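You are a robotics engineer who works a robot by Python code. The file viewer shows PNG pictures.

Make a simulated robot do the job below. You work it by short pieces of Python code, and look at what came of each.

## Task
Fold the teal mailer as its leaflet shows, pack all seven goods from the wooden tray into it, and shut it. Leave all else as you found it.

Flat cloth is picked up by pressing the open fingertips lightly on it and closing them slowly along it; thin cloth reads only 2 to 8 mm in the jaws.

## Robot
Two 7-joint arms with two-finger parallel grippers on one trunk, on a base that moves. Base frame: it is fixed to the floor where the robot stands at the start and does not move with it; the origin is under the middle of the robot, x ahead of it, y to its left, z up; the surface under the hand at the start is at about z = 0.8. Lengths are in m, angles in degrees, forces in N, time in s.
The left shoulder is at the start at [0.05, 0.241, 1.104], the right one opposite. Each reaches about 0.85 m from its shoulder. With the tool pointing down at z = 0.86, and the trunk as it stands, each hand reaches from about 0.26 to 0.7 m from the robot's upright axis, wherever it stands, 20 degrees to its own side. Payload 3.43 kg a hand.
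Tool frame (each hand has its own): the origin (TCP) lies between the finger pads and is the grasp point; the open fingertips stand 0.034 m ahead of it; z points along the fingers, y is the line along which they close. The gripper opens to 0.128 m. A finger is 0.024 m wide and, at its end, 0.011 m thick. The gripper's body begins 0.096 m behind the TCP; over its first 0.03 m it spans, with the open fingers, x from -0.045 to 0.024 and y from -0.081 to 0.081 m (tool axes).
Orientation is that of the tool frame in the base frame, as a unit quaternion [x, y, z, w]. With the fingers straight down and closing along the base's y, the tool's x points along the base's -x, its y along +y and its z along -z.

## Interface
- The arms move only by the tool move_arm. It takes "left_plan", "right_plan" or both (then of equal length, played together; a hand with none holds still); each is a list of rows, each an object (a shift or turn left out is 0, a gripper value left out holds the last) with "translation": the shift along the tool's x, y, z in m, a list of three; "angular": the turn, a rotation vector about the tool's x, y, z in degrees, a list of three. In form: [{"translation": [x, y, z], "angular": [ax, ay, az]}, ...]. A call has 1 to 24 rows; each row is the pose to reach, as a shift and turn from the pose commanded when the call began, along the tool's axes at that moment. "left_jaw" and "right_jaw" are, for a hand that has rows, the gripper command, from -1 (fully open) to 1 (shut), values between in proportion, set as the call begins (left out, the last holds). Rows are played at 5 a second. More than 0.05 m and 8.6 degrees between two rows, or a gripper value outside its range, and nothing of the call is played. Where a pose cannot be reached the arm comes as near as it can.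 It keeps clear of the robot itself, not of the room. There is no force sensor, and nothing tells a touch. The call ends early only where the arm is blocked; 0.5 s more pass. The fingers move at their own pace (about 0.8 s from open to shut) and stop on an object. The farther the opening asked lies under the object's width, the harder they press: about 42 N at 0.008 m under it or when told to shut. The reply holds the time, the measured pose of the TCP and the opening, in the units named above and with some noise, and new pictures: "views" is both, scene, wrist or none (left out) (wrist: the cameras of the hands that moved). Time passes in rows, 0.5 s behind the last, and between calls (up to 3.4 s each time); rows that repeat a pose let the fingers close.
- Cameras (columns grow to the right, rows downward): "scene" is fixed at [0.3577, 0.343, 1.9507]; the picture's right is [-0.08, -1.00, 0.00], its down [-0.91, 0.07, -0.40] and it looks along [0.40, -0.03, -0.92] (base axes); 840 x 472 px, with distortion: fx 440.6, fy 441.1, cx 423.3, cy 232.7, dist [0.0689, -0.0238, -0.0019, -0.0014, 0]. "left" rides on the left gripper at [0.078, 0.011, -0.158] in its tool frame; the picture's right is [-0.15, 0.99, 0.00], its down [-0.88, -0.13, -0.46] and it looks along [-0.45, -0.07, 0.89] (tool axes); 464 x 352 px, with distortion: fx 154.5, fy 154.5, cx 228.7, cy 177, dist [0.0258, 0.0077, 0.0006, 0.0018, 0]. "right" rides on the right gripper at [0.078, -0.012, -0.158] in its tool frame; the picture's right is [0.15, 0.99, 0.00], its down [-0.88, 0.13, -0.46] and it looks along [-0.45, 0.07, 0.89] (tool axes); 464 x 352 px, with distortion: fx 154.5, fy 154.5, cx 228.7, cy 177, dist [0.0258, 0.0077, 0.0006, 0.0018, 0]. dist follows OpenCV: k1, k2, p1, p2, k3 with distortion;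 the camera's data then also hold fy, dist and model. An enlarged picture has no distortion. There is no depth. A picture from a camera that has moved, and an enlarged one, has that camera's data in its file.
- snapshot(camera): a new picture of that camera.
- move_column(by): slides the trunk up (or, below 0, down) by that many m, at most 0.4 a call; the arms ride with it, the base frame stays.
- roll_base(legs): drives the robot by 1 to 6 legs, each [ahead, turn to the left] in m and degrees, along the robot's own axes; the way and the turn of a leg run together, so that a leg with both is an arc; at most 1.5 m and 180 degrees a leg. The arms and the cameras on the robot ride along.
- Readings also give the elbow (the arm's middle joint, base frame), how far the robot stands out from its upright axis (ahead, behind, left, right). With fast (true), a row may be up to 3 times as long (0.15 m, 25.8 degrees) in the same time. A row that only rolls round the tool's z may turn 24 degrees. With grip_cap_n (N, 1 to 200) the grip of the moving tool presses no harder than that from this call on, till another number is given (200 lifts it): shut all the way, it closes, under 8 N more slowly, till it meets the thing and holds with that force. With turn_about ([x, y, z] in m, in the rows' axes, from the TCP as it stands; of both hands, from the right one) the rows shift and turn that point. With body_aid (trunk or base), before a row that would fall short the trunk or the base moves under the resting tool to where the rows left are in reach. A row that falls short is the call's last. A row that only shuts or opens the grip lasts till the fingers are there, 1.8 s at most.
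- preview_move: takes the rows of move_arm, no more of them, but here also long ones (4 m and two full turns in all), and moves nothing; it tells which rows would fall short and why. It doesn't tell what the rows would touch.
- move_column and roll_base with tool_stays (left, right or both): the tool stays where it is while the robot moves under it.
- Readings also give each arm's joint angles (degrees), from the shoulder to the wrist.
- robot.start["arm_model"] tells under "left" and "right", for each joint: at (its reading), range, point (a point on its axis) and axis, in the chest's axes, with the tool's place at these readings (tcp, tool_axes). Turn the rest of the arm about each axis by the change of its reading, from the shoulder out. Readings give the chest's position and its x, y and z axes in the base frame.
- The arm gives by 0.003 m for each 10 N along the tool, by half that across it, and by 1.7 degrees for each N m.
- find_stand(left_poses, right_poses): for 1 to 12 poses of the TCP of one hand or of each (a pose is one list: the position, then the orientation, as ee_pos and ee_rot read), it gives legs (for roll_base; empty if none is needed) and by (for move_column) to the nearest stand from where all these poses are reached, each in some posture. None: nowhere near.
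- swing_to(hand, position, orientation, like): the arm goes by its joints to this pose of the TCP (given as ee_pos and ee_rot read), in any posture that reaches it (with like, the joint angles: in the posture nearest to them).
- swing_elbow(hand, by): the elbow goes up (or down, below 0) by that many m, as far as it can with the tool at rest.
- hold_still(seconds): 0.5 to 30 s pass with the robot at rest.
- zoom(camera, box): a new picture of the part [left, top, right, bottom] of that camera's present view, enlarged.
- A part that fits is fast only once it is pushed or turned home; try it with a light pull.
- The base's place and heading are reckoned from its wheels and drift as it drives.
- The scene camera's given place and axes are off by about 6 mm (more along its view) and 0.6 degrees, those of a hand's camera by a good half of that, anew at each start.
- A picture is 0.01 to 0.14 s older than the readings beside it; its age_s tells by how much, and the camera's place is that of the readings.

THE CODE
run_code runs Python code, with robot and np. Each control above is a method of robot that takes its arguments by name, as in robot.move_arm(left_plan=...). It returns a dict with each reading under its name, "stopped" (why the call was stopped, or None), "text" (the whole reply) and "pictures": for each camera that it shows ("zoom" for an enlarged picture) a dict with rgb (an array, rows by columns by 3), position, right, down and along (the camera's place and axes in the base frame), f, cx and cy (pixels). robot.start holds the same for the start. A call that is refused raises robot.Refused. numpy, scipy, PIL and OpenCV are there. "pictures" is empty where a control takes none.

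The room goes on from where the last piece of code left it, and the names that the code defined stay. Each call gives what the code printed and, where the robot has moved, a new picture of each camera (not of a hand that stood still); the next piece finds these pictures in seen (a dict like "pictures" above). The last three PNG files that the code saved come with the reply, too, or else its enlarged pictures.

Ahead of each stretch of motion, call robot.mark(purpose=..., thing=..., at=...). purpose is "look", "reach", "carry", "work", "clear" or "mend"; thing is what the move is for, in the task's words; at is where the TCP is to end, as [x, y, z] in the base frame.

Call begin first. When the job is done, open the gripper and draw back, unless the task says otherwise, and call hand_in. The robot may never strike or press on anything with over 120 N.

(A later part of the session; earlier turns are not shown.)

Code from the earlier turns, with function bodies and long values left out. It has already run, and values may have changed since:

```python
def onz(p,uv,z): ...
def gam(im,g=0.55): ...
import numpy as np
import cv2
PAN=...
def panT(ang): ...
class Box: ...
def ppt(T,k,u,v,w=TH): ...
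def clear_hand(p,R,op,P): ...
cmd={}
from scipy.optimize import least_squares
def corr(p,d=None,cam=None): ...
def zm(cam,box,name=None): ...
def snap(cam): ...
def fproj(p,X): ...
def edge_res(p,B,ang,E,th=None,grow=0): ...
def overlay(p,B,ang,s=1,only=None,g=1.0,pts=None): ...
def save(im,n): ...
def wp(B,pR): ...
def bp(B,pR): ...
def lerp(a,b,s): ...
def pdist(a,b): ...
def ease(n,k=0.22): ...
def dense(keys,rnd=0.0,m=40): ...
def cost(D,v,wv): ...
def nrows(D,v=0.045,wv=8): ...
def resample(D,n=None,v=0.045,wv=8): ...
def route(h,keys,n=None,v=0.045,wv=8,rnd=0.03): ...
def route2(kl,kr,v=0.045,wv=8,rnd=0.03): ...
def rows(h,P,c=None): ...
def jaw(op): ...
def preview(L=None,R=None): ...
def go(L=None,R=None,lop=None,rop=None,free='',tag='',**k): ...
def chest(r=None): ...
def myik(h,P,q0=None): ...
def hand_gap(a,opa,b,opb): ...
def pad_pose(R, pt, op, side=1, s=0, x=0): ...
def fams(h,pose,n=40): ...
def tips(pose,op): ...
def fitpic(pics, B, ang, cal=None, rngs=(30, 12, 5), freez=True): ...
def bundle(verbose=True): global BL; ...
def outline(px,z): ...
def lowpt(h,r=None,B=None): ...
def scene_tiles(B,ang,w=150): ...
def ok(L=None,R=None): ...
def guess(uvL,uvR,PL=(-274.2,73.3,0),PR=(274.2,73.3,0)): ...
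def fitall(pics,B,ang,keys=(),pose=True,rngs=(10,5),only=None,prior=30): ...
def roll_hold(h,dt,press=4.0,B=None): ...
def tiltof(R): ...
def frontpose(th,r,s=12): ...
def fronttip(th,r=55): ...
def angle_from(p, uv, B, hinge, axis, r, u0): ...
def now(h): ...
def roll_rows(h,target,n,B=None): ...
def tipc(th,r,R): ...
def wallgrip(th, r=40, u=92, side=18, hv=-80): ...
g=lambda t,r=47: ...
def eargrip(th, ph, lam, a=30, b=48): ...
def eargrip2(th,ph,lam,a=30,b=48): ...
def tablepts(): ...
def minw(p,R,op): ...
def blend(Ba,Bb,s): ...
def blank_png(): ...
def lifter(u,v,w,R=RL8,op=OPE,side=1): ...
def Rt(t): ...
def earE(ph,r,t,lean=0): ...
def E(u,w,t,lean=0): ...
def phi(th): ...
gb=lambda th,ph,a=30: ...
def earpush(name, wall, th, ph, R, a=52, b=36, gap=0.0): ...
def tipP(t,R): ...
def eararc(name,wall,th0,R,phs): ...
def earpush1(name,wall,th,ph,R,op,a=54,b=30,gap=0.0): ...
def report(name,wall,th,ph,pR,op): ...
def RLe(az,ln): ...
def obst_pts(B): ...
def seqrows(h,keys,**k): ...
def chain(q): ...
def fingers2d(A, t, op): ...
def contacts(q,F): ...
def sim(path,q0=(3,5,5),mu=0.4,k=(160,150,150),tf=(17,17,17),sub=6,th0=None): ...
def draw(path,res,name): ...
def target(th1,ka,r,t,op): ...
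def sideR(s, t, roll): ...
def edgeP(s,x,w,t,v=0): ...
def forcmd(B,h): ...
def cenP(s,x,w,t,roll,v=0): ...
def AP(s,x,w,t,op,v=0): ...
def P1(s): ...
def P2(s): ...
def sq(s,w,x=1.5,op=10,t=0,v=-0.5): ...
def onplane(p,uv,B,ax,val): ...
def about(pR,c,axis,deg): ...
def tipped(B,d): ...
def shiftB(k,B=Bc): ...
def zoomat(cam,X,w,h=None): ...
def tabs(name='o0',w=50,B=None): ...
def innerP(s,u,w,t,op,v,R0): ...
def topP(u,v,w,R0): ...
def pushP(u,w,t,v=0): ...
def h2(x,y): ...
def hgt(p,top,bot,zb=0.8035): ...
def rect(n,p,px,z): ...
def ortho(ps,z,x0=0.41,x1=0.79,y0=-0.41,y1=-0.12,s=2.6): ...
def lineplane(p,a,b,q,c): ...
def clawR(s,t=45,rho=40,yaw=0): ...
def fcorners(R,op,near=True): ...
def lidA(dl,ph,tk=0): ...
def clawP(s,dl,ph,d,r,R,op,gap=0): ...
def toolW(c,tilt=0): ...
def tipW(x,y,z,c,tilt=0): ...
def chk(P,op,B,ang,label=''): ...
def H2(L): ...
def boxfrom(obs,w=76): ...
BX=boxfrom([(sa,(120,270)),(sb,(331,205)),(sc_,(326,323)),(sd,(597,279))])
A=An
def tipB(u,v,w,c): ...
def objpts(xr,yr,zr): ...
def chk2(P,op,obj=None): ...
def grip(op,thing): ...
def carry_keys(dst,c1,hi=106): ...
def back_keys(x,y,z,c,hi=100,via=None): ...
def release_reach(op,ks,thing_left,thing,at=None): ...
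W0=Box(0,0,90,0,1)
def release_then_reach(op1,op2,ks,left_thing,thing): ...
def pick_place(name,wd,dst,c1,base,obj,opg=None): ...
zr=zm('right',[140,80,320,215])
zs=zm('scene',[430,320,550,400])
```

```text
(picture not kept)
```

```python
ks=back_keys(0.7075,-0.2005,0.826,83.8);ks=ks[:-2]+[tipW(0.7075,-0.2005,0.860,83.8),ks[-1]]
release_reach(57,ks,'cane sugar','rim salt',at=[0.7075,-0.2005,0.841])
print(np.round(lowpt('right',B=W0),1))
zr=zm('right',[170,105,310,215]);save(cv2.resize(gam(zr['rgb'],0.7),None,fx=2,fy=2),'o0')
zs=zm('scene',[430,320,550,400]);save(gam(zs['rgb'],0.7),'o1');blank_png()
```

```text
rows 14 hand (15.1, 'body') at 0.0 gapL (507.2, 'cam')
L   box [-239.1   20.8  220.8] err [-0.7 -1.4 -4.2] [ 0.34  0.6  -0.03] op 62.3 q [  81   50  -57   70  119 -100   71]
R * box [417.5 119.4  59.4] err [-1.5 -1.3 -0.8] [-0.1  -0.06  0.04] op 56.9 q [  98   55 -104   73  -83   84  -47]
["right joints allow a turn about the tool's z of: [220.0, -120.0]"]
[[ 678.9 -184.4  825.2]
 [ 676.3 -208.2  825.3]
 [ 735.4 -190.5  825.1]
 [ 732.8 -214.3  825.2]]
at 199 s; pictures: scene, right, o0.png, o1.png, none.png
```

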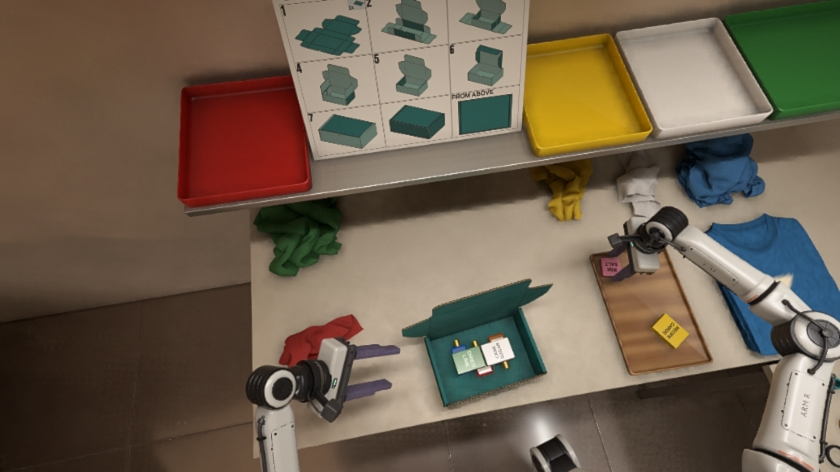

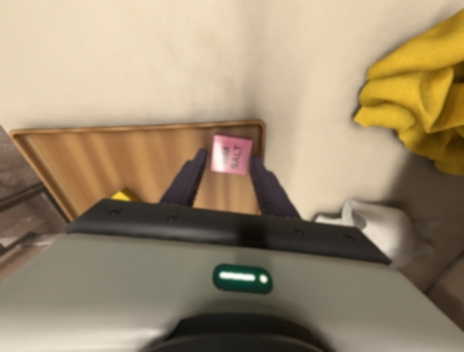

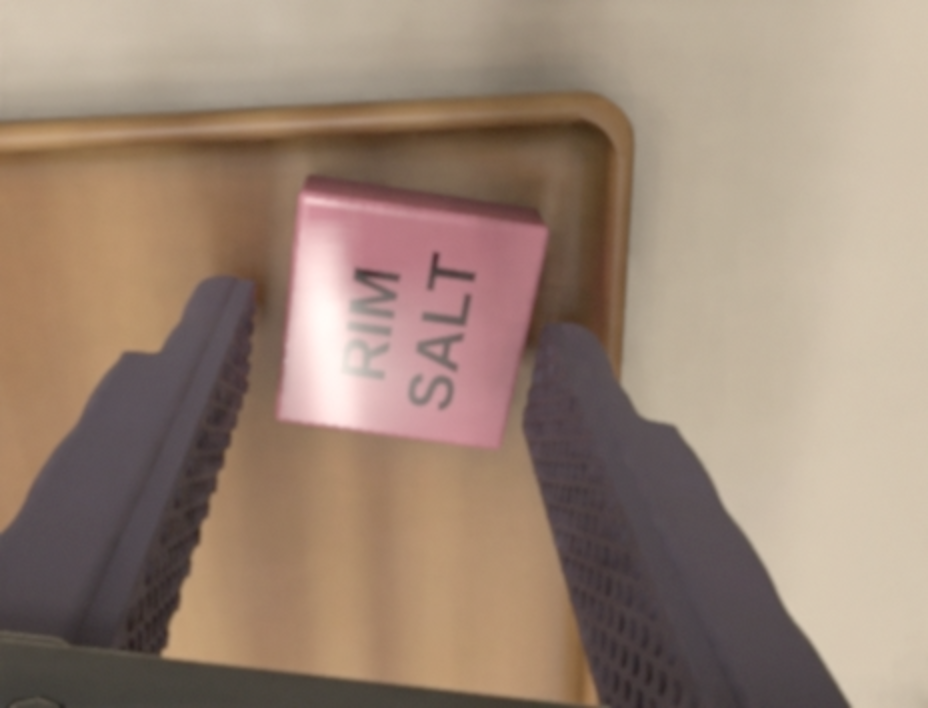

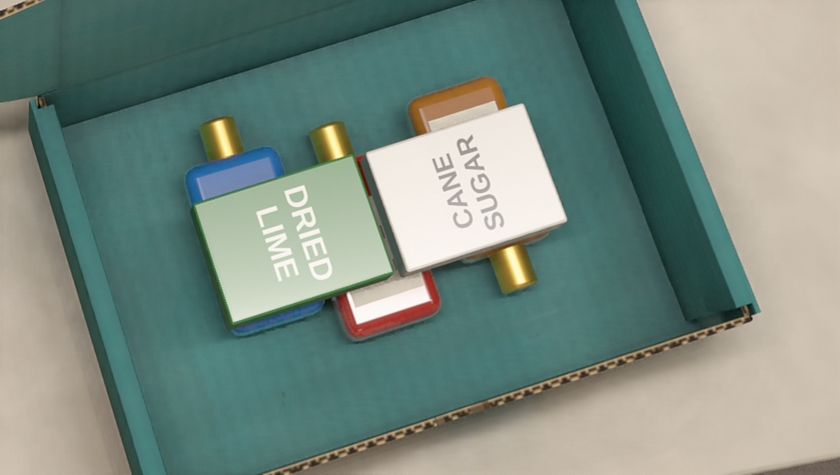

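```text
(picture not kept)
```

```python
cr=corr(zr);pn,Rn=now('right')
def inhand(q,z): return np.round((onz(cr,h2(*q),z)-pn)@Rn*1000,1)
print('salt',[inhand(q,0.819) for q in ((302,193),(549,229),(499,447),(277,419))])
print('rim inner',[inhand(q,0.8125) for q in ((609,200),(606,330),(570,640))],'floor edge',inhand((590,250),0.8035))
print('finger',inhand((254,282),0.8252),inhand((549,325),0.8252),inhand((598,335),0.828))
```

```text
salt [array([ 28.1, -22.5,  41.3]), array([28.3, 26.8, 41.1]), array([-20.7,  26.4,  41.3]), array([-21.1, -22.8,  41.5])]
rim inner [array([34.4, 38.8, 47.6]), array([ 7.3, 45. , 47.6]), array([-74.9,  56.3,  47.9])] floor edge [21.6 39.6 56.6]
finger [ 10.8 -29.7  35.2] [10.7 29.8 35. ] [11.  39.3 32.1]
at 199 s; pictures: none, as the robot has not moved
```

```python
robot.mark(purpose='reach',thing='rim salt',at=[0.708,-0.2005,0.842])
go(None,[tipW(0.7078,-0.2005,z,83.8) for z in (0.819,0.812,0.808)],tag='down salt')
print(np.round(lowpt('right',B=W0),1))
pick_place('rim salt',49,(50,1),90,22.5+18,objpts((-21,28),(-25,25),(19,38)))
```

```text
L   box [-238.9   20.8  220.9] err [-0.5 -1.5 -4.1] [ 0.34  0.6  -0.03] op 62.3 q [  81   50  -57   70  119 -100   71]
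R * box [416.4 119.9  42.7] err [-2.6 -1.1  0.6] [0.   0.   0.04] op 56.9 q [  96   55 -105   73  -84   82  -47]
["right joints allow a turn about the tool's z of: [220.0, -120.0]"]
[[ 679.1 -183.2  808.6]
 [ 676.5 -207.1  808.6]
 [ 735.7 -189.3  808.6]
 [ 733.1 -213.2  808.6]]
L   box [-239.    20.8  220.9] err [-0.6 -1.4 -4.1] [ 0.34  0.6  -0.03] op 62.3 q [  81   50  -57   70  119 -100   71]
R * box [416.3 119.8  42.9] err [-2.7 -1.2  0.8] [0.   0.   0.04] op 48.9 q [  96   55 -105   73  -84   82  -47]
["right joints allow a turn about the tool's z of: [220.0, -120.0]"]
48.9 808.8
rows 14 hand (17.9, 'body') at 14.0 obj 28.2 at 10.7 gapL (138.3, 'cam')
L   box [-238.9   20.4  221.3] err [-0.5 -1.9 -3.7] [ 0.34  0.6  -0.03] op 62.3 q [  80   50  -57   70  119 -100   71]
R * box [51.1 -0.8 82.7] err [ 1.1 -1.8  2.6] [-0.16  0.02  0.08] op 48.6 q [ 100   17 -101   91  -80   82  -11]
["right joints allow a turn about the tool's z of: [210.0, -160.0]"]
[[ 39.1 -25.3  48.7]
 [ 63.2 -25.3  48.7]
 [ 39.   23.4  48.6]
 [ 63.1  23.5  48.6]]
at 204 s; pictures: scene, right, o0.png, o1.png, none.png
```

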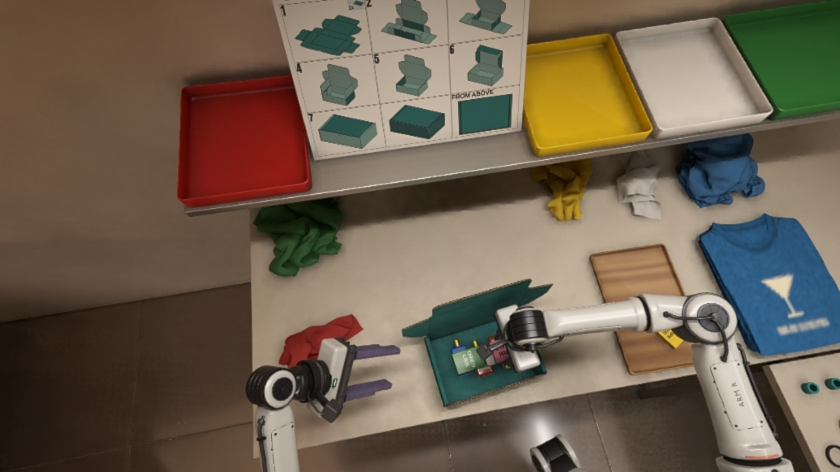

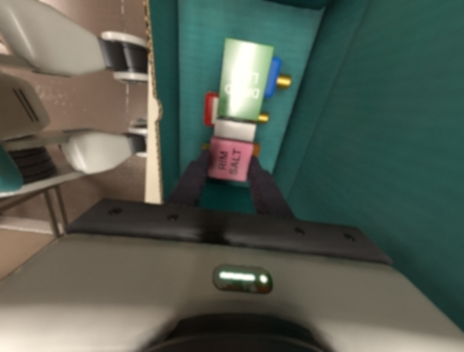

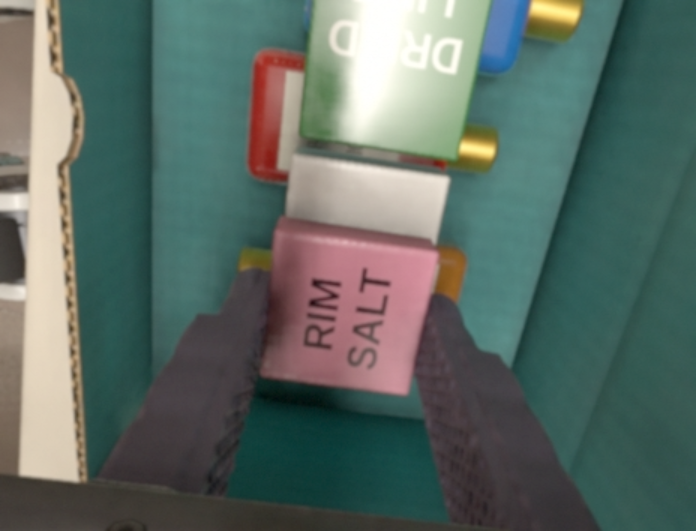

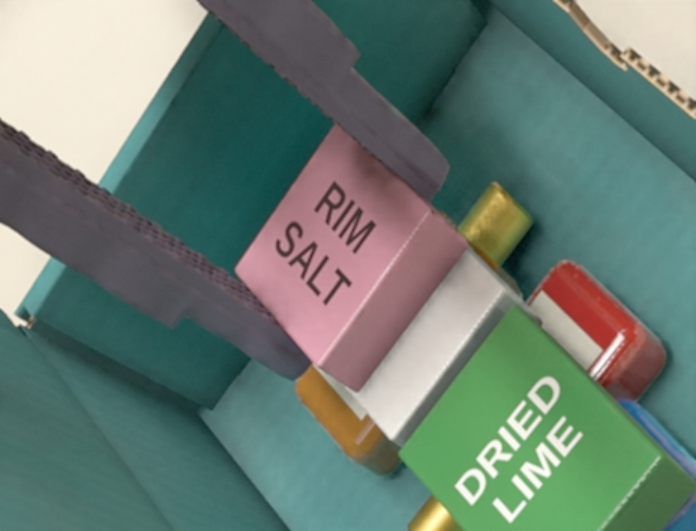

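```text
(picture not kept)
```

```python
release_reach(83,back_keys(0.5345,-0.3015,0.8075,127.4),'rim salt','recipe cards')
print(np.round(lowpt('right',B=W0),1))
zr=zm('right',[140,80,320,215]);save(cv2.resize(gam(zr['rgb'],0.7),None,fx=1.5,fy=1.5),'o0')
zs=zm('scene',[430,320,550,400]);save(gam(zs['rgb'],0.7),'o1')
zl=zoomat('left',BX.w((0,0,40)),70);save(cv2.resize(gam(zl['rgb'],0.6),None,fx=1.5,fy=1.5),'o2')
```

```text
rows 15 hand (17.9, 'body') at 0.0 gapL (577.0, 'cam')
L   box [-239.    20.8  220.9] err [-0.6 -1.4 -4.1] [0.31 0.56 0.02] op 62.3 q [  80   50  -57   70  119 -100   71]
R * box [478.1 -70.9  42.4] err [-1.1  0.   0.8] [-0.31 -0.19 -0.12] op 82.7 q [  96   93 -101  116  -92   86  -84]
["right joints allow a turn about the tool's z of: [250.0, -80.0]"]
[[ 494.  -316.   808.5]
 [ 508.5 -335.1  808.6]
 [ 559.8 -266.   808. ]
 [ 574.3 -285.1  808.1]]
at 208 s; pictures: scene, right, o0.png, o1.png, o2.png
```

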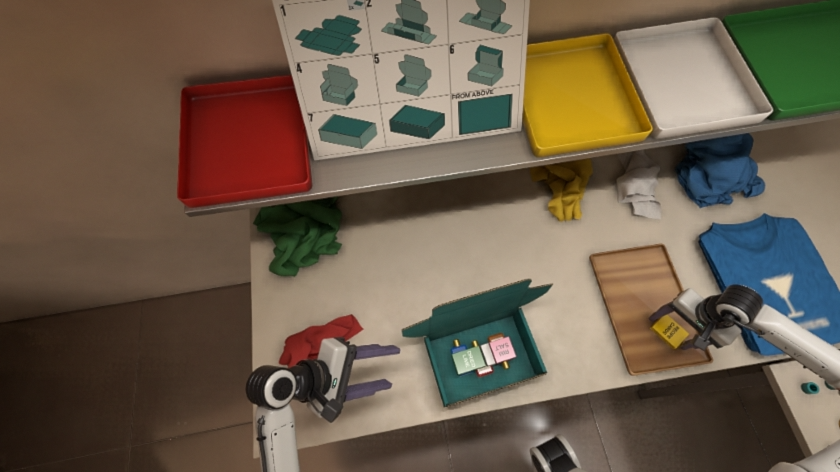

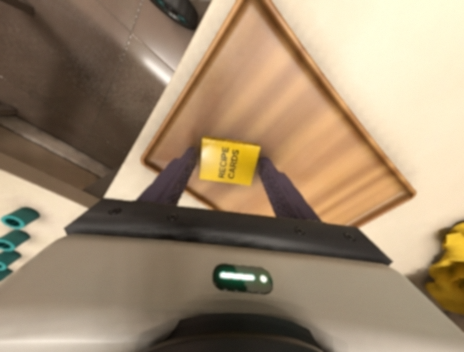

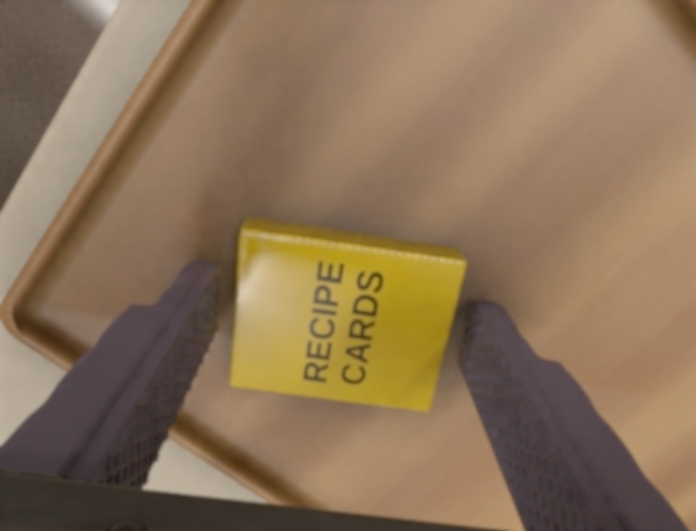

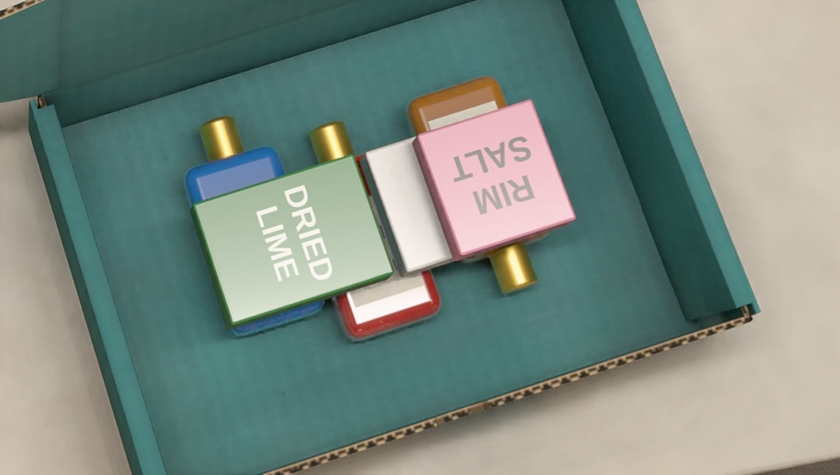

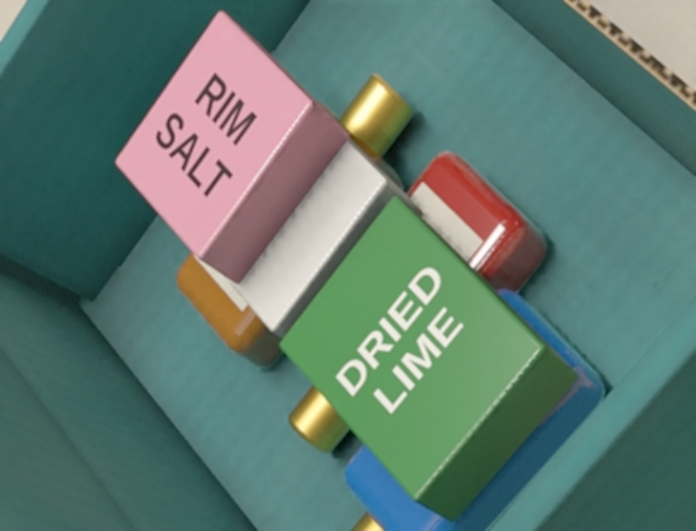

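```python
pick_place('recipe cards',69,(-36,2),180,22.5+18.5,objpts((-27,27),(-35,35),(25,39)))
```

```text
L   box [-239.    20.8  220.9] err [-0.6 -1.4 -4.1] [0.31 0.48 0.13] op 62.3 q [  80   50  -57   70  119 -100   71]
R * box [477.9 -70.9  42.7] err [-1.3  0.1  1.1] [-0.14 -0.18 -0.12] op 68.8 q [  96   93 -101  116  -93   86  -84]
["right joints allow a turn about the tool's z of: [250.0, -80.0]"]
68.8 808.6002720119685
rows 18 hand (32.7, 'f-0') at 13.0 obj 27.9 at 12.7 gapL (85.4, 'body2')
L   box [-238.9   20.8  221.1] err [-0.5 -1.5 -3.9] [0.31 0.56 0.02] op 62.3 q [  81   50  -57   70  119 -101   71]
R * box [-38.2  -0.1  81.9] err [-2.2 -2.1  1.5] [ 0.09 -0.24  0.03] op 68.8 q [  95    1  -94   74  -84   88 -101]
["right joints allow a turn about the tool's z of: [290.0, -70.0]"]
[[ -3.6 -12.1  48. ]
 [ -3.6  12.   48. ]
 [-72.6 -12.1  47.7]
 [-72.6  11.9  47.7]]
at 213 s; pictures: scene, right, o0.png, o1.png, none.png
```

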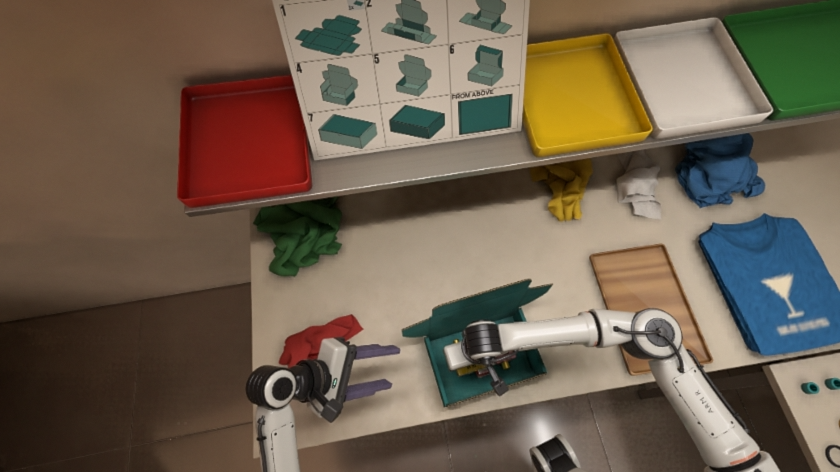

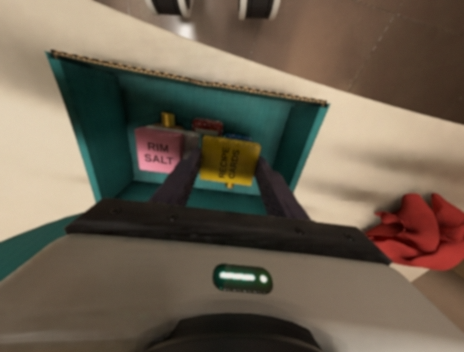

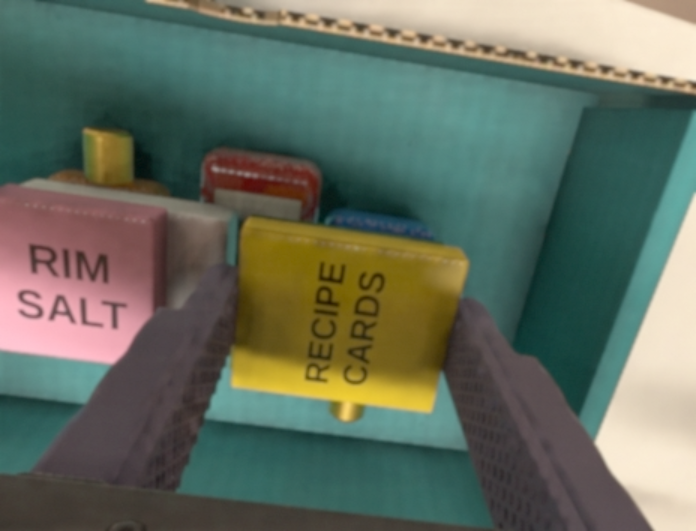

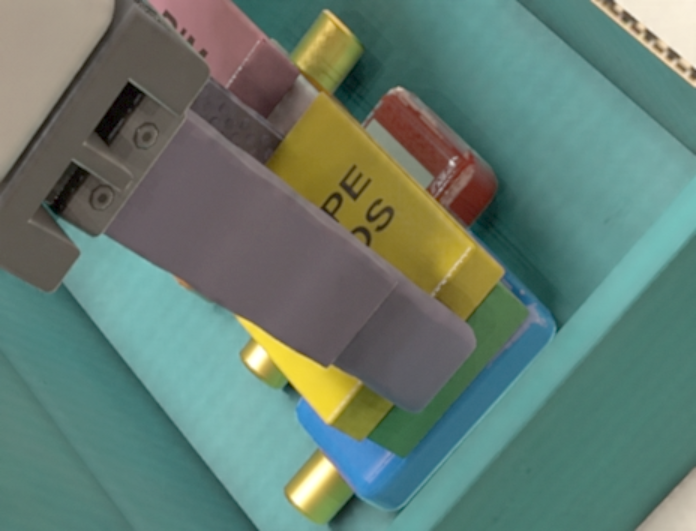

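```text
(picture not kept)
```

```python
RCl,RCr=clawR(-1),clawR(1)
OFF={'left':np.array([0.8,1.2,3.8]),'right':np.array([1.0,0.5,-0.5])}
def cw(h,k): return wp(BX,(k[0]+OFF[h],k[1]))
def claw2(dl,ph,d,r,gap=0,op=62): return cw('left',clawP(-1,dl,ph,d,r,RCl,op,gap)),cw('right',clawP(1,dl,ph,d,r,RCr,op,gap))
sl,sr=claw2(-2.4,0,57,108,gap=9)
print(np.round(BX.b(sl[0])),np.round(BX.b(sr[0])))
p,R=cmd['right'];t=p+R[:,2]*0.034
Rm=lerp((np.zeros(3),BX.R.T@R),(np.zeros(3),RCr),0.6)[1]
kr=[(p+np.array([0,0,0.03]),R),wp(BX,(np.array([-20,-4,140.]),BX.R.T@R)),wp(BX,(np.array([150,-10,195.]),Rm)),wp(BX,(np.array([245,35,218.]),RCr)),wp(BX,(np.array([238,145,220.]),RCr)),sr]
Rr=route('right',kr,v=0.045,rnd=0.04)
k=next(i for i,r in enumerate(Rr) if BX.b(r[0])[2]-34>70)+1
Ll=resample(dense([cmd['left'],wp(BX,(np.array([-238,145,224.]),RCl)),sl],0.04),len(Rr)-k)
print(len(Rr),k)
chk(Rr,79,BX,A,'R');chk(Ll,62,BX,A,'L')
print(ok([cmd['left']]*k+Ll,Rr));print(np.round(myik('right',Rr)[[0,-4,-1]]),np.round(myik('left',Ll)[[0,-4,-1]]))
```

```text
[-180.  139.  223.] [182. 138. 218.]
16 2
R [(30.7, 'f+0'), (36.4, 'f+0'), (44.3, 'mot'), (40.2, 'mot'), (36.0, 'mot'), (34.0, 'mot'), (41.4, 'body'), (54.6, 'f+1'), (45.0, 'f+0'), (28.9, 'f+0'), (19.3, 'f+0'), (28.7, 'f+0'), (52.1, 'f-0'), (35.3, 'f-0'), (13.8, 'f-0'), (3.9, 'f-0')]
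L [(37.6, 'f-0'), (33.1, 'f-0'), (29.6, 'f-0'), (28.9, 'f-0'), (29.3, 'f-0'), (33.9, 'f-0'), (43.1, 'f-0'), (44.8, 'f+0'), (41.4, 'f+0'), (34.6, 'f+0'), (22.5, 'f+0'), (13.0, 'f+0'), (10.3, 'f+0'), (9.7, 'f+0')]
left hand would fall short: row 11, 12, 13 (row 11: joint 4 at its end (1 is at the shoulder); short by 0.008 m and 0.0 degrees; another posture of the arm reaches the last pose; with body_aid the robot looks for a place from which the rows are in reach)
False
[[  99.    2.  -97.   74.  -80.   86. -102.    0.    0.]
 [  92.   54.  -77.   73.  -53.   83. -102.    0.    0.]
 [  93.   45.  -78.   68.  -55.   80.  -99.    0.    0.]] [[  84.   49.  -61.   67.  122. -100.   70.    0.    0.]
 [  94.   18.  -54.   15.  101. -107.   50.    7.    1.]
 [  94.   15.  -53.   16.  100. -106.   52.    0.    0.]]
at 213 s; pictures: scene
```

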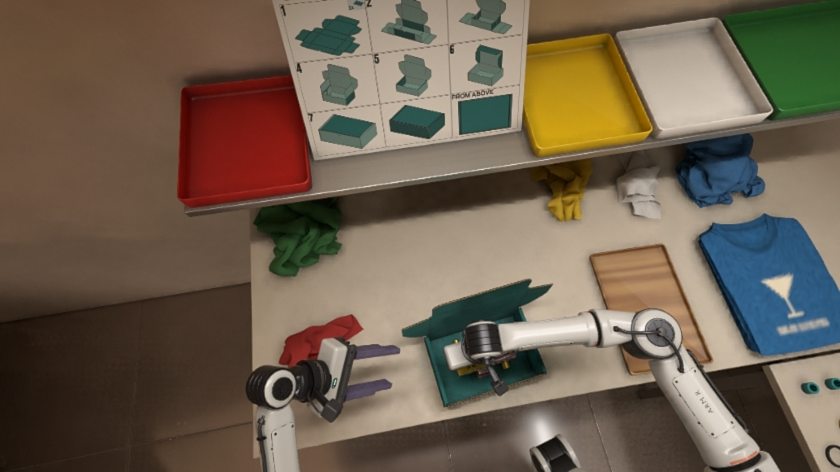

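```python
def flap_pts(s,ang):
    T=panT(ang);k='dustR' if s>0 else 'dustL';P=np.array(PAN[k][3],float);c=P.astype(np.float32);pts=[]
    for i in range(len(P)): pts+=list(np.linspace(P[i],P[(i+1)%len(P)],int(np.linalg.norm(P[i]-P[(i+1)%len(P)]))+2))
    for u in np.arange(P[:,0].min(),P[:,0].max(),1.5):
        for v in np.arange(200,300,1.5):
            if cv2.pointPolygonTest(c,(float(u),float(v)),False)>0: pts.append((u,v))
    pts=np.c_[np.array(pts),np.full(len(pts),1.5)];return pts@T[k][0].T+T[k][1],T[k][0][:,2]
def clawQ(s,dl,ph,d,r,yaw,gap=0,op=62):
    R=clawR(s,yaw=yaw);p,_=clawP(s,dl,ph,d,r,R,op,gap);P,n=flap_pts(s,lidA(dl,ph))
    for i in range(4):
        c=clear_hand(p,R,op,P)[0]
        if c<1.3+gap: p=p-n*(1.5+gap-c)
    return p,R
def claw2(dl,ph,d,r,yaw,gap=0,op=62): return cw('left',clawQ(-1,dl,ph,d,r,yaw,gap,op)),cw('right',clawQ(1,dl,ph,d,r,yaw,gap,op))
sl,sr=claw2(-2.4,0,52,104,-14,gap=9)
print(np.round(BX.b(sl[0])),np.round(BX.b(sr[0])))
RCl2,RCr2=clawR(-1,yaw=-14),clawR(1,yaw=-14)
Rm=lerp((np.zeros(3),BX.R.T@R),(np.zeros(3),RCr2),0.6)[1]
kr=[(p+np.array([0,0,0.03]),R),wp(BX,(np.array([-20,-4,140.]),BX.R.T@R)),wp(BX,(np.array([150,-10,195.]),Rm)),wp(BX,(np.array([240,30,213.]),RCr2)),wp(BX,(np.array([232,140,215.]),RCr2)),sr]
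Rr=route('right',kr,v=0.045,rnd=0.04)
k=next(i for i,r in enumerate(Rr) if BX.b(r[0])[2]-34>70)+1
Ll=resample(dense([cmd['left'],wp(BX,(np.array([-232,140,219.]),RCl2)),sl],0.04),len(Rr)-k)
print(len(Rr),k)
chk(Rr,79,BX,A,'R');chk(Ll,62,BX,A,'L')
print(ok([cmd['left']]*k+Ll,Rr));print(np.round(myik('right',Rr)[[0,-4,-1]]),np.round(myik('left',Ll)[[0,-4,-1]]))
```

```text
[-185.  138.  219.] [186. 137. 214.]
18 2
R [(30.7, 'f+0'), (34.6, 'f+0'), (44.7, 'mot'), (42.1, 'mot'), (39.4, 'mot'), (38.3, 'mot'), (38.7, 'mot'), (43.8, 'body'), (52.9, 'f+1'), (44.2, 'f+0'), (31.9, 'f+0'), (18.8, 'f+0'), (20.9, 'f+0'), (30.0, 'f+0'), (38.6, 'f-0'), (26.8, 'f-0'), (9.0, 'f-0'), (4.2, 'f-0')]
L [(38.1, 'f-0'), (34.3, 'f-0'), (30.6, 'f-0'), (28.4, 'f-0'), (27.5, 'f-0'), (27.9, 'f-0'), (33.3, 'f-0'), (41.3, 'f+0'), (35.9, 'f+0'), (32.4, 'f+0'), (29.5, 'f+0'), (23.1, 'f+0'), (16.0, 'f+0'), (12.8, 'f+0'), (10.8, 'f+0'), (9.6, 'f+0')]
True
[[  98.    2.  -97.   74.  -80.   86. -102.    0.    0.]
 [  89.   61.  -74.   88.  -61.   71.  -83.    0.    0.]
 [  89.   52.  -74.   82.  -64.   70.  -81.    0.    0.]] [[  84.   49.  -61.   68.  121. -100.   70.    0.    0.]
 [  87.   32.  -59.   46.  109.  -92.   75.    0.    0.]
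 [  86.   32.  -58.   50.  109.  -90.   78.    0.    0.]]
at 213 s; pictures: scene
```

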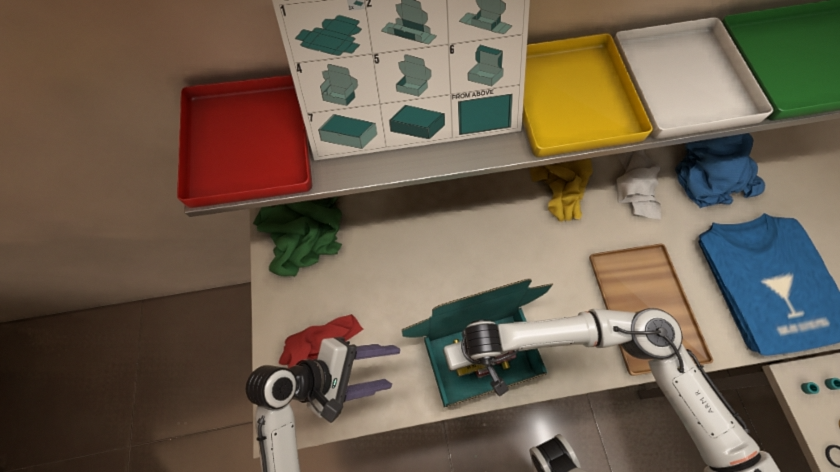

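```python
robot.mark(purpose='clear',thing='recipe cards',at=[float(x) for x in Rr[k-1][0]])
go(None,[cmd['right']]+Rr[:k],rop=79,tag='release cards')
robot.mark(purpose='reach',thing="lid's dust flaps",at=[float(x) for x in Rr[-1][0]])
go(Ll,Rr[k:],lop=62,rop=62,tag='to dust')
def views(box=(370,250,600,410)):
    zs=zm('scene',box);save(gam(zs['rgb'],0.7),'o0');return zs
zs=views()
zl=zm('left',[130,40,330,220]);zr=zm('right',[130,40,330,220]);save(np.hstack([gam(zl['rgb'],0.7),gam(zr['rgb'],0.7)]),'o1');blank_png()
```

```text
L   box [-239.1   20.8  220.8] err [-0.7 -1.4 -4.2] [0.31 0.48 0.13] op 62.3 q [  81   50  -57   70  119 -101   71]
R * box [-34.7  -0.  115.6] err [-2.  -0.8  0.9] [ 0.21 -0.14  0.03] op 78.5 q [  98    2  -92   74  -82   91 -101]
["right joints allow a turn about the tool's z of: [280.0, -70.0]"]
L * box [-184.6  139.1  216.2] err [ 0.1  1.  -2.3] [-0.09  0.75 -0.03] op 62.3 q [ 86  32 -61  50 110 -89  78]
R * box [183.5 137.2 213.2] err [-3.  -0.1 -1. ] [-0.06 -0.12  0.33] op 61.8 q [ 90  52 -76  82 -63  69 -81]
["left joints allow a turn about the tool's z of: [250.0, -100.0]", "right joints allow a turn about the tool's z of: [280.0, -90.0]"]
at 218 s; pictures: scene, right, left, o0.png, o1.png, none.png
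```

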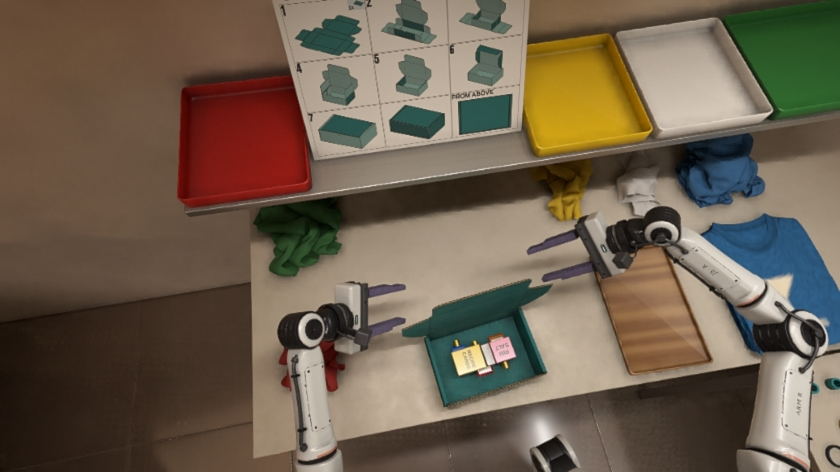

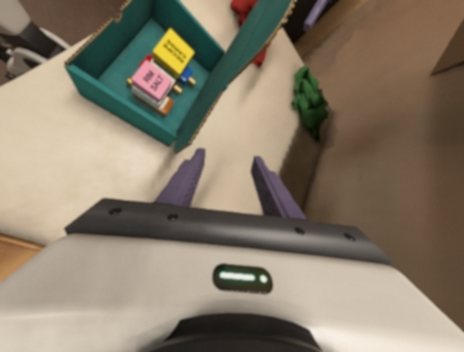

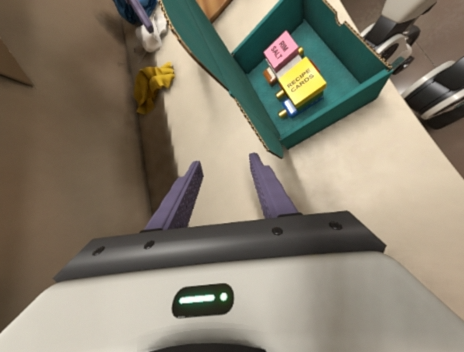

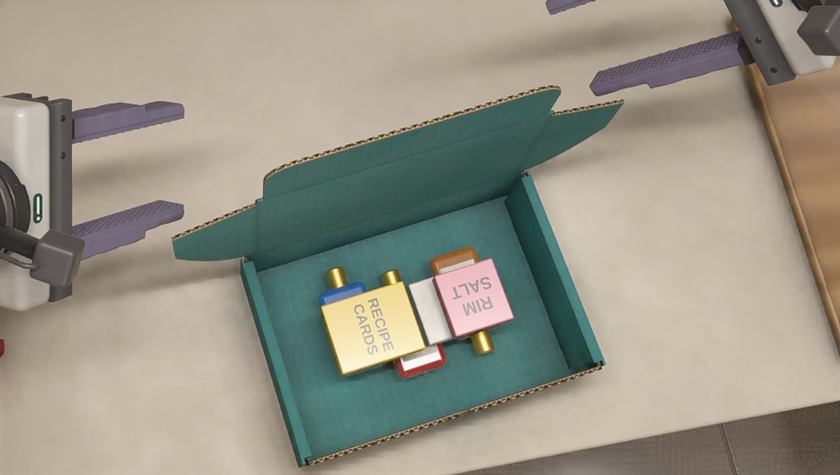

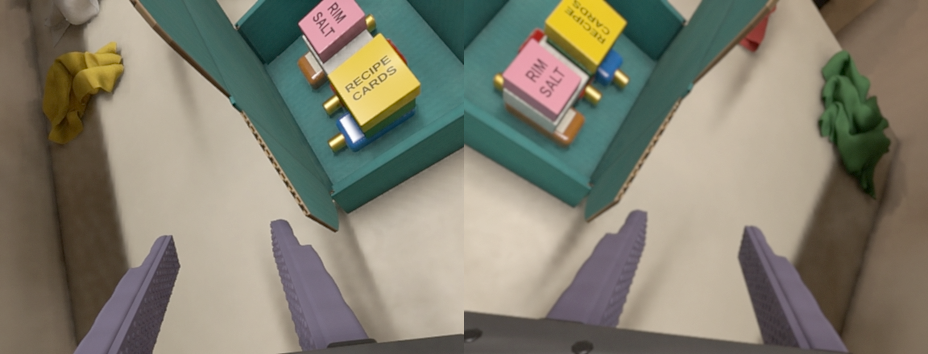

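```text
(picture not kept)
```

```python
OFF={'left':np.array([0.0,0.0,2.8]),'right':np.array([2.0,0.0,0.0])}
def clawrun(seq,n,tag,op=62,**kw):
    K=[claw2(*x,op=op) for x in seq]
    Ll=resample(dense([cmd['left']]+[k[0] for k in K],0.01),n);Rr=resample(dense([cmd['right']]+[k[1] for k in K],0.01),n)
    print('steps',np.round([pdist(a,b)[0]*1000 for a,b in zip([cmd['right']]+Rr,Rr)]))
    if ok(Ll,Rr): return go(Ll,Rr,tag=tag,**kw)
seq=[(-2.4,0,52,104,-14),(3,10,51,104,-14),(7,25,49,104,-13),(9,45,47,105,-10)]
robot.mark(purpose='work',thing="lid's dust flaps: fold in",at=[float(x) for x in claw2(*seq[-1])[1][0]])
clawrun(seq,8,'dust1')
zs=views()
zl=zm('left',[130,40,330,220]);zr=zm('right',[130,40,330,220]);save(np.hstack([gam(zl['rgb'],0.7),gam(zr['rgb'],0.7)]),'o1')
save(overlay(corr(zs),BX,lidA(9,45),g=0.7),'o2')
```

```text
steps [ 5.  9. 11. 11. 11. 11.  9.  5.]
L * box [-165.5   72.7  211. ] err [-0.3  1.  -1.8] [-0.1   0.75  0.06] op 62.3 q [ 80  43 -58  74 113 -86  86]
R * box [167.8  72.  209.7] err [ 0.6  0.3 -0.3] [ 0.05 -0.16 -0.06] op 61.7 q [ 89  58 -76  98 -64  65 -76]
["left joints allow a turn about the tool's z of: [260.0, -90.0]", "right joints allow a turn about the tool's z of: [280.0, -100.0]"]
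at 220 s; pictures: scene, right, left, o0.png, o1.png, o2.png
```

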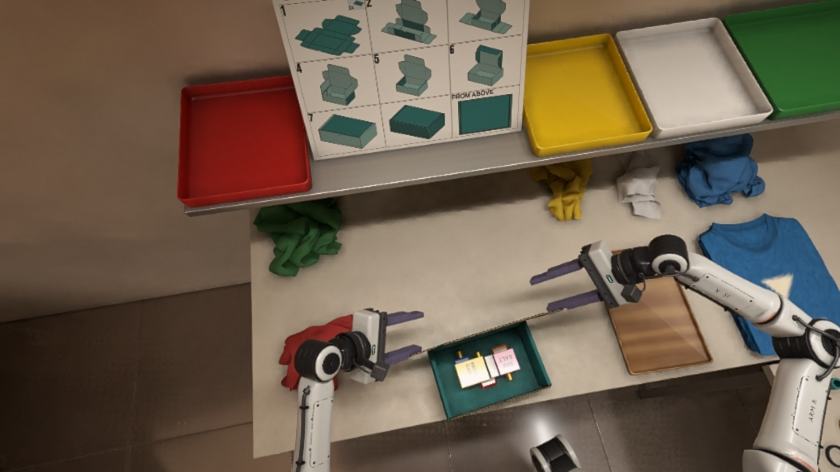

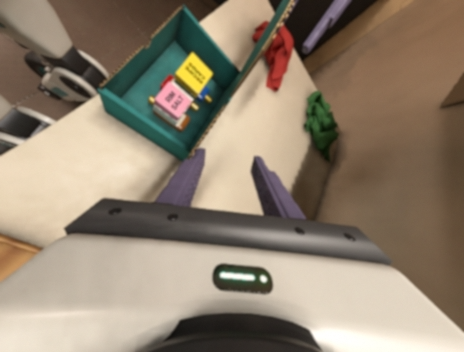

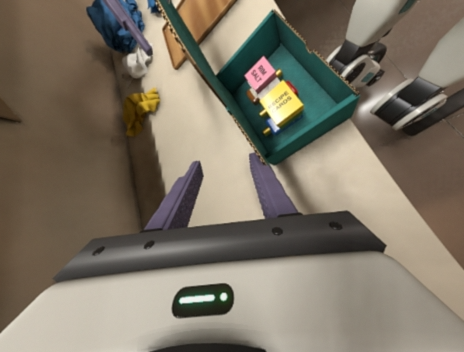

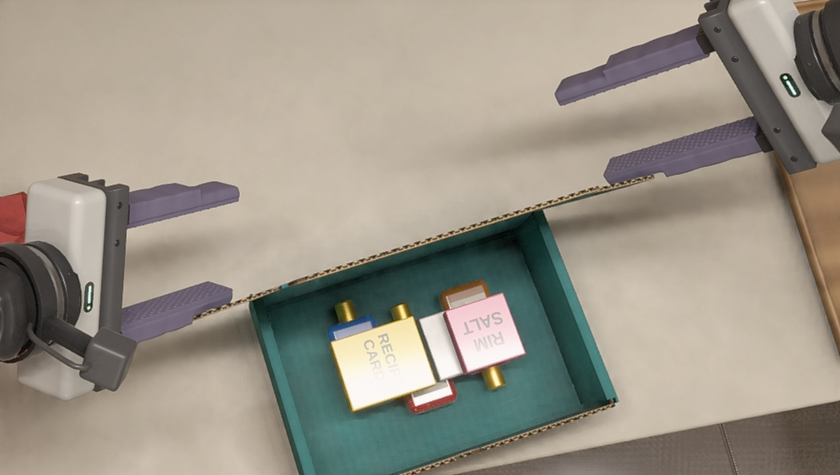

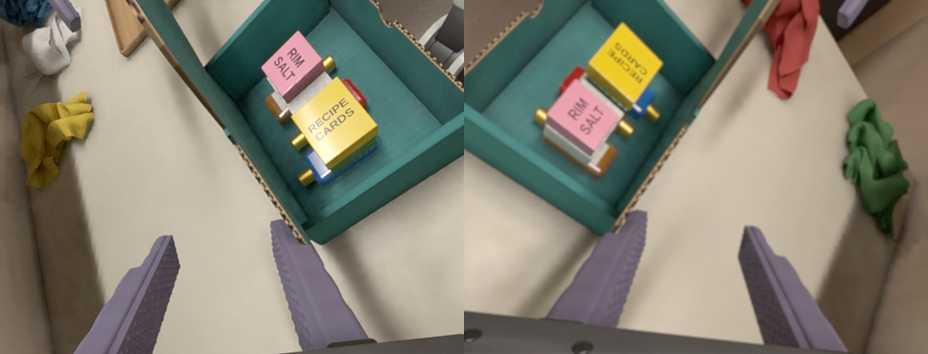

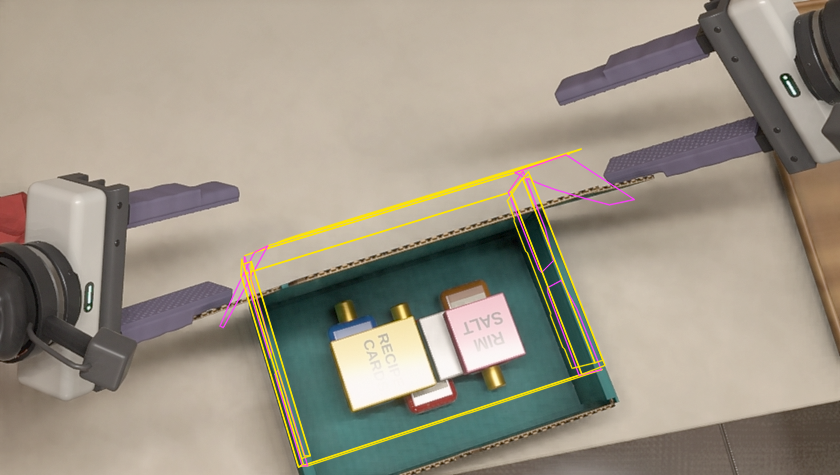

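```python
sa=zm('scene',[420,330,480,364]);sb=zm('scene',[497,303,557,337]);sc_=zm('scene',[425,392,485,426]);sd=zm('scene',[503,362,563,396])
save(np.vstack([np.hstack([gam(z['rgb'],0.6)[:470] for z in zz]) for zz in ((sa,sb),(sc_,sd))]),'o0');blank_png();save(np.zeros((8,8,3),np.uint8),'none2')
```

```text
at 220 s; pictures: o0.png, none.png, none2.png
```

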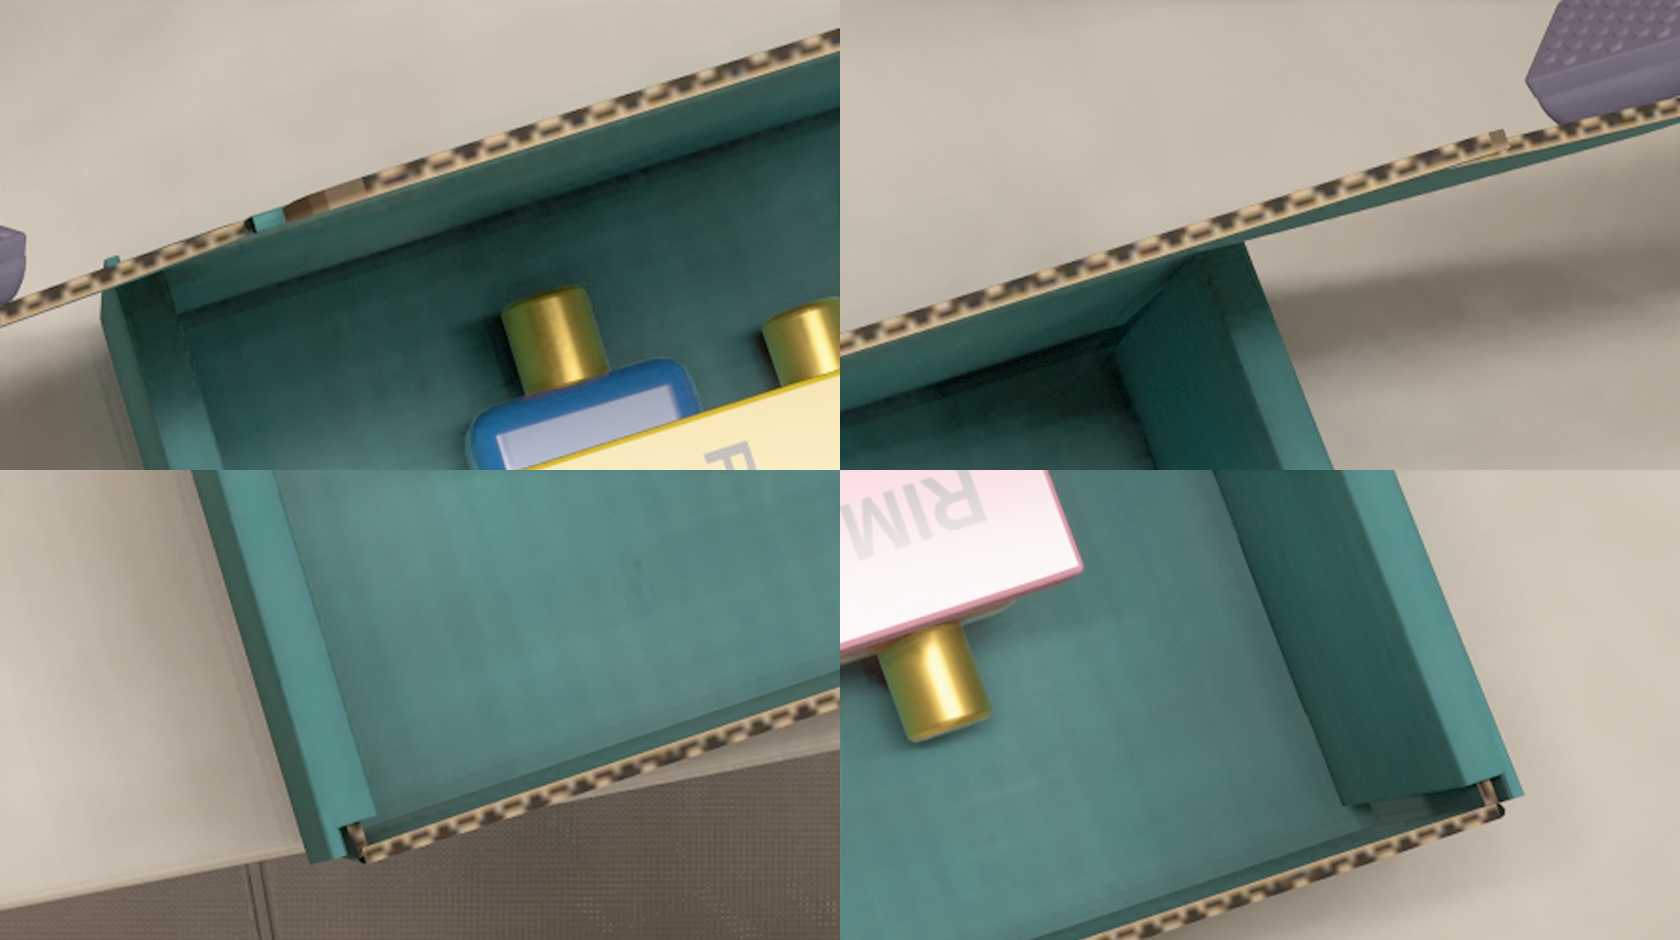

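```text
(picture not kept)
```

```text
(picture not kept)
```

```python
def boxpts(obs,B0):
    def f(x):
        B=Box(*x,0.8,0.997);return np.concatenate([(fproj(corr(p),B.w(P))[0]-q)*(1000/p['f']) for p,q,P in obs])
    s=least_squares(f,[B0.x,B0.y,B0.hd],x_scale=[.001,.001,.2]);B=Box(*s.x,0.8,0.997);print(B,np.round(s.fun,2));return B
BXold=BX
BX=boxpts([(sc_,(374,342),(-115.6,-76.2,76)),(sd,(624,315),(115.6,-76.2,76)),(sc_,(311,393),(-125,-80,0)),(sa,(110,257),(-125.5,80.3,75))],BX)
print(np.round(BXold.b(BX.w((0,0,0))),1))
pics=[zm('scene',[380,300,480,356]),zm('scene',[480,290,580,346])]
save(np.vstack([overlay(corr(z),BX,lidA(11,3),g=0.7) for z in pics]),'o0')
def pinchP(s,dl,ph,d0=48,r0=105,al=0,cam=1):
    T=panT(lidA(dl,ph));k='dustR' if s>0 else 'dustL';Q=T[k][0];dh=s*Q[:,0];rh=Q[:,1];a=np.radians(al)
    z=-(np.cos(a)*rh-np.sin(a)*dh);x=cam*(np.cos(a)*dh+np.sin(a)*rh);R=np.stack([x,np.cross(z,x),z],1)
    return tipP(ppt(T,k,s*(112.7+d0),153.3+r0,1.5),R)
def sh(k,dv): return (k[0]+np.array([0,dv,0]),k[1])
S2=[(4,0,0),(4,30,10),(4,60,25),(4,92,40),(20,92,70),(40,92,105),(55,92,135)]
for s,h in ((-1,'left'),(1,'right')):
  for cam in (1,-1):
    P=[wp(BX,sh(pinchP(s,dl,ph,cam=cam),dv)) for dl,ph,dv in S2]
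    print(h,cam,'turn',round(pdist(cmd[h],P[0])[1]));D=dense([cmd[h]]+P,0,8);print(np.round(myik(h,D)[8::8]).astype(int))
blank_png();save(np.zeros((8,8,3),np.uint8),'none2')
```

```text
Box(0.4695,0.1740,12.83,0.8000,0.9970) [ 1.13 -0.16  0.41  0.4  -0.79 -0.71 -0.83  0.44]
[ -0.3 -28.6   0. ]
left 1 turn 154
[[111  31 -96  81 104 -95 -47   0   0]
 [112  32 -96  85 105 -94 -14   0   0]
 [112  30 -96  86 105 -93  18   0   0]
 [111  26 -96  83 105 -93  51   0   0]
 [108  35 -93 103  88 -84  64   0   0]
 [ 96  41 -92 123  56 -80  80   0   0]
 [ 74  43 -85 127  23 -81  83   0   0]]
left -1 turn 52
[[ 112   31  -97   81  105  -94  133    0    0]
 [ 118   31 -105   85  111  -89  164    0    0]
 [ 144   11 -145   86  150  -64  170   33    9]
 [ 150   -3 -145   86  162  -59  170  104   45]
 [ 162   -8 -145  111  162  -26  170  145   54]
 [ 162   -9 -145  138  162   24  170  210   56]
 [ 138   13 -145  142  162   63  152  214   47]]
right 1 turn 154
[[  98   32  -76   91  -86  107 -170    0   33]
 [ 108   33  -89   94  -77   98 -170    0    1]
 [ 114   30  -97   93  -73   93 -141    0    0]
 [ 115   25 -100   88  -71   90 -109    0    0]
 [ 115   29 -100  107  -88   84  -95    0    0]
 [ 112   29 -107  123 -117   83  -73    0    0]
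 [ 108   23 -119  127 -141   87  -56    0    0]]
right -1 turn 52
[[ 116   33 -100   91  -72   92  -26    0    0]
 [ 117   32 -102   94  -71   90    7    0    0]
 [ 117   30 -102   93  -70   90   38    0    0]
 [ 117   25 -102   88  -70   89   70    0    0]
 [ 115   29 -101  107  -88   83   85    0    0]
 [ 110   29 -105  123 -118   84  106    0    0]
 [ 103   25 -114  127 -144   90  119    0    0]]
at 220 s; pictures: o0.png, none.png, none2.png
```

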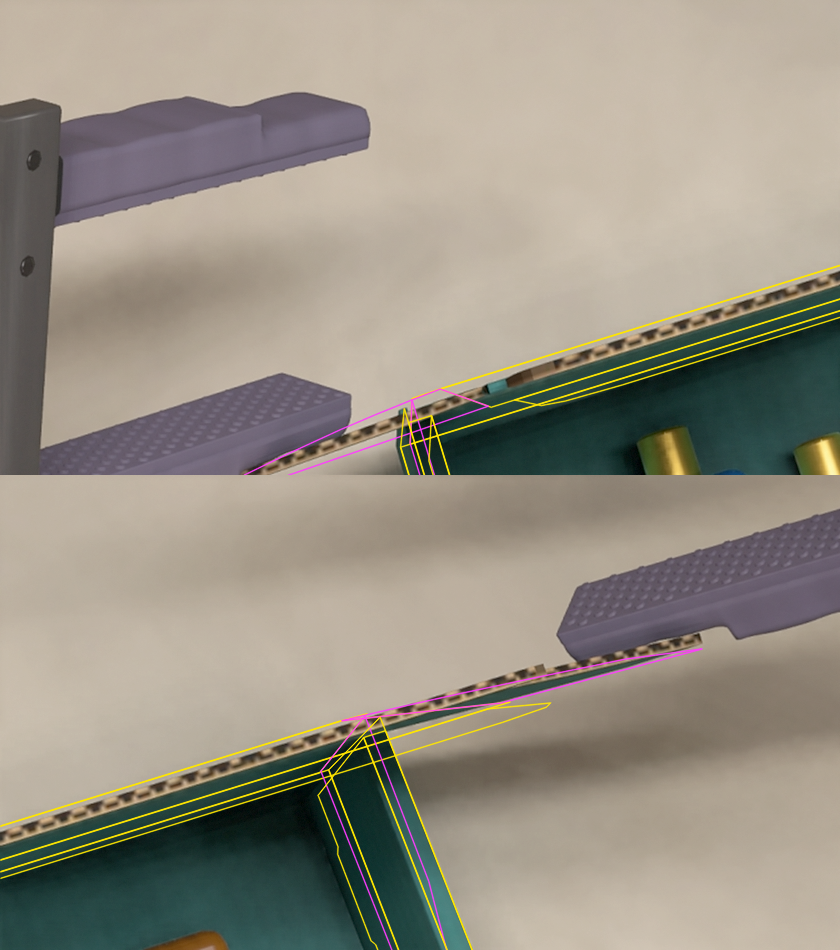

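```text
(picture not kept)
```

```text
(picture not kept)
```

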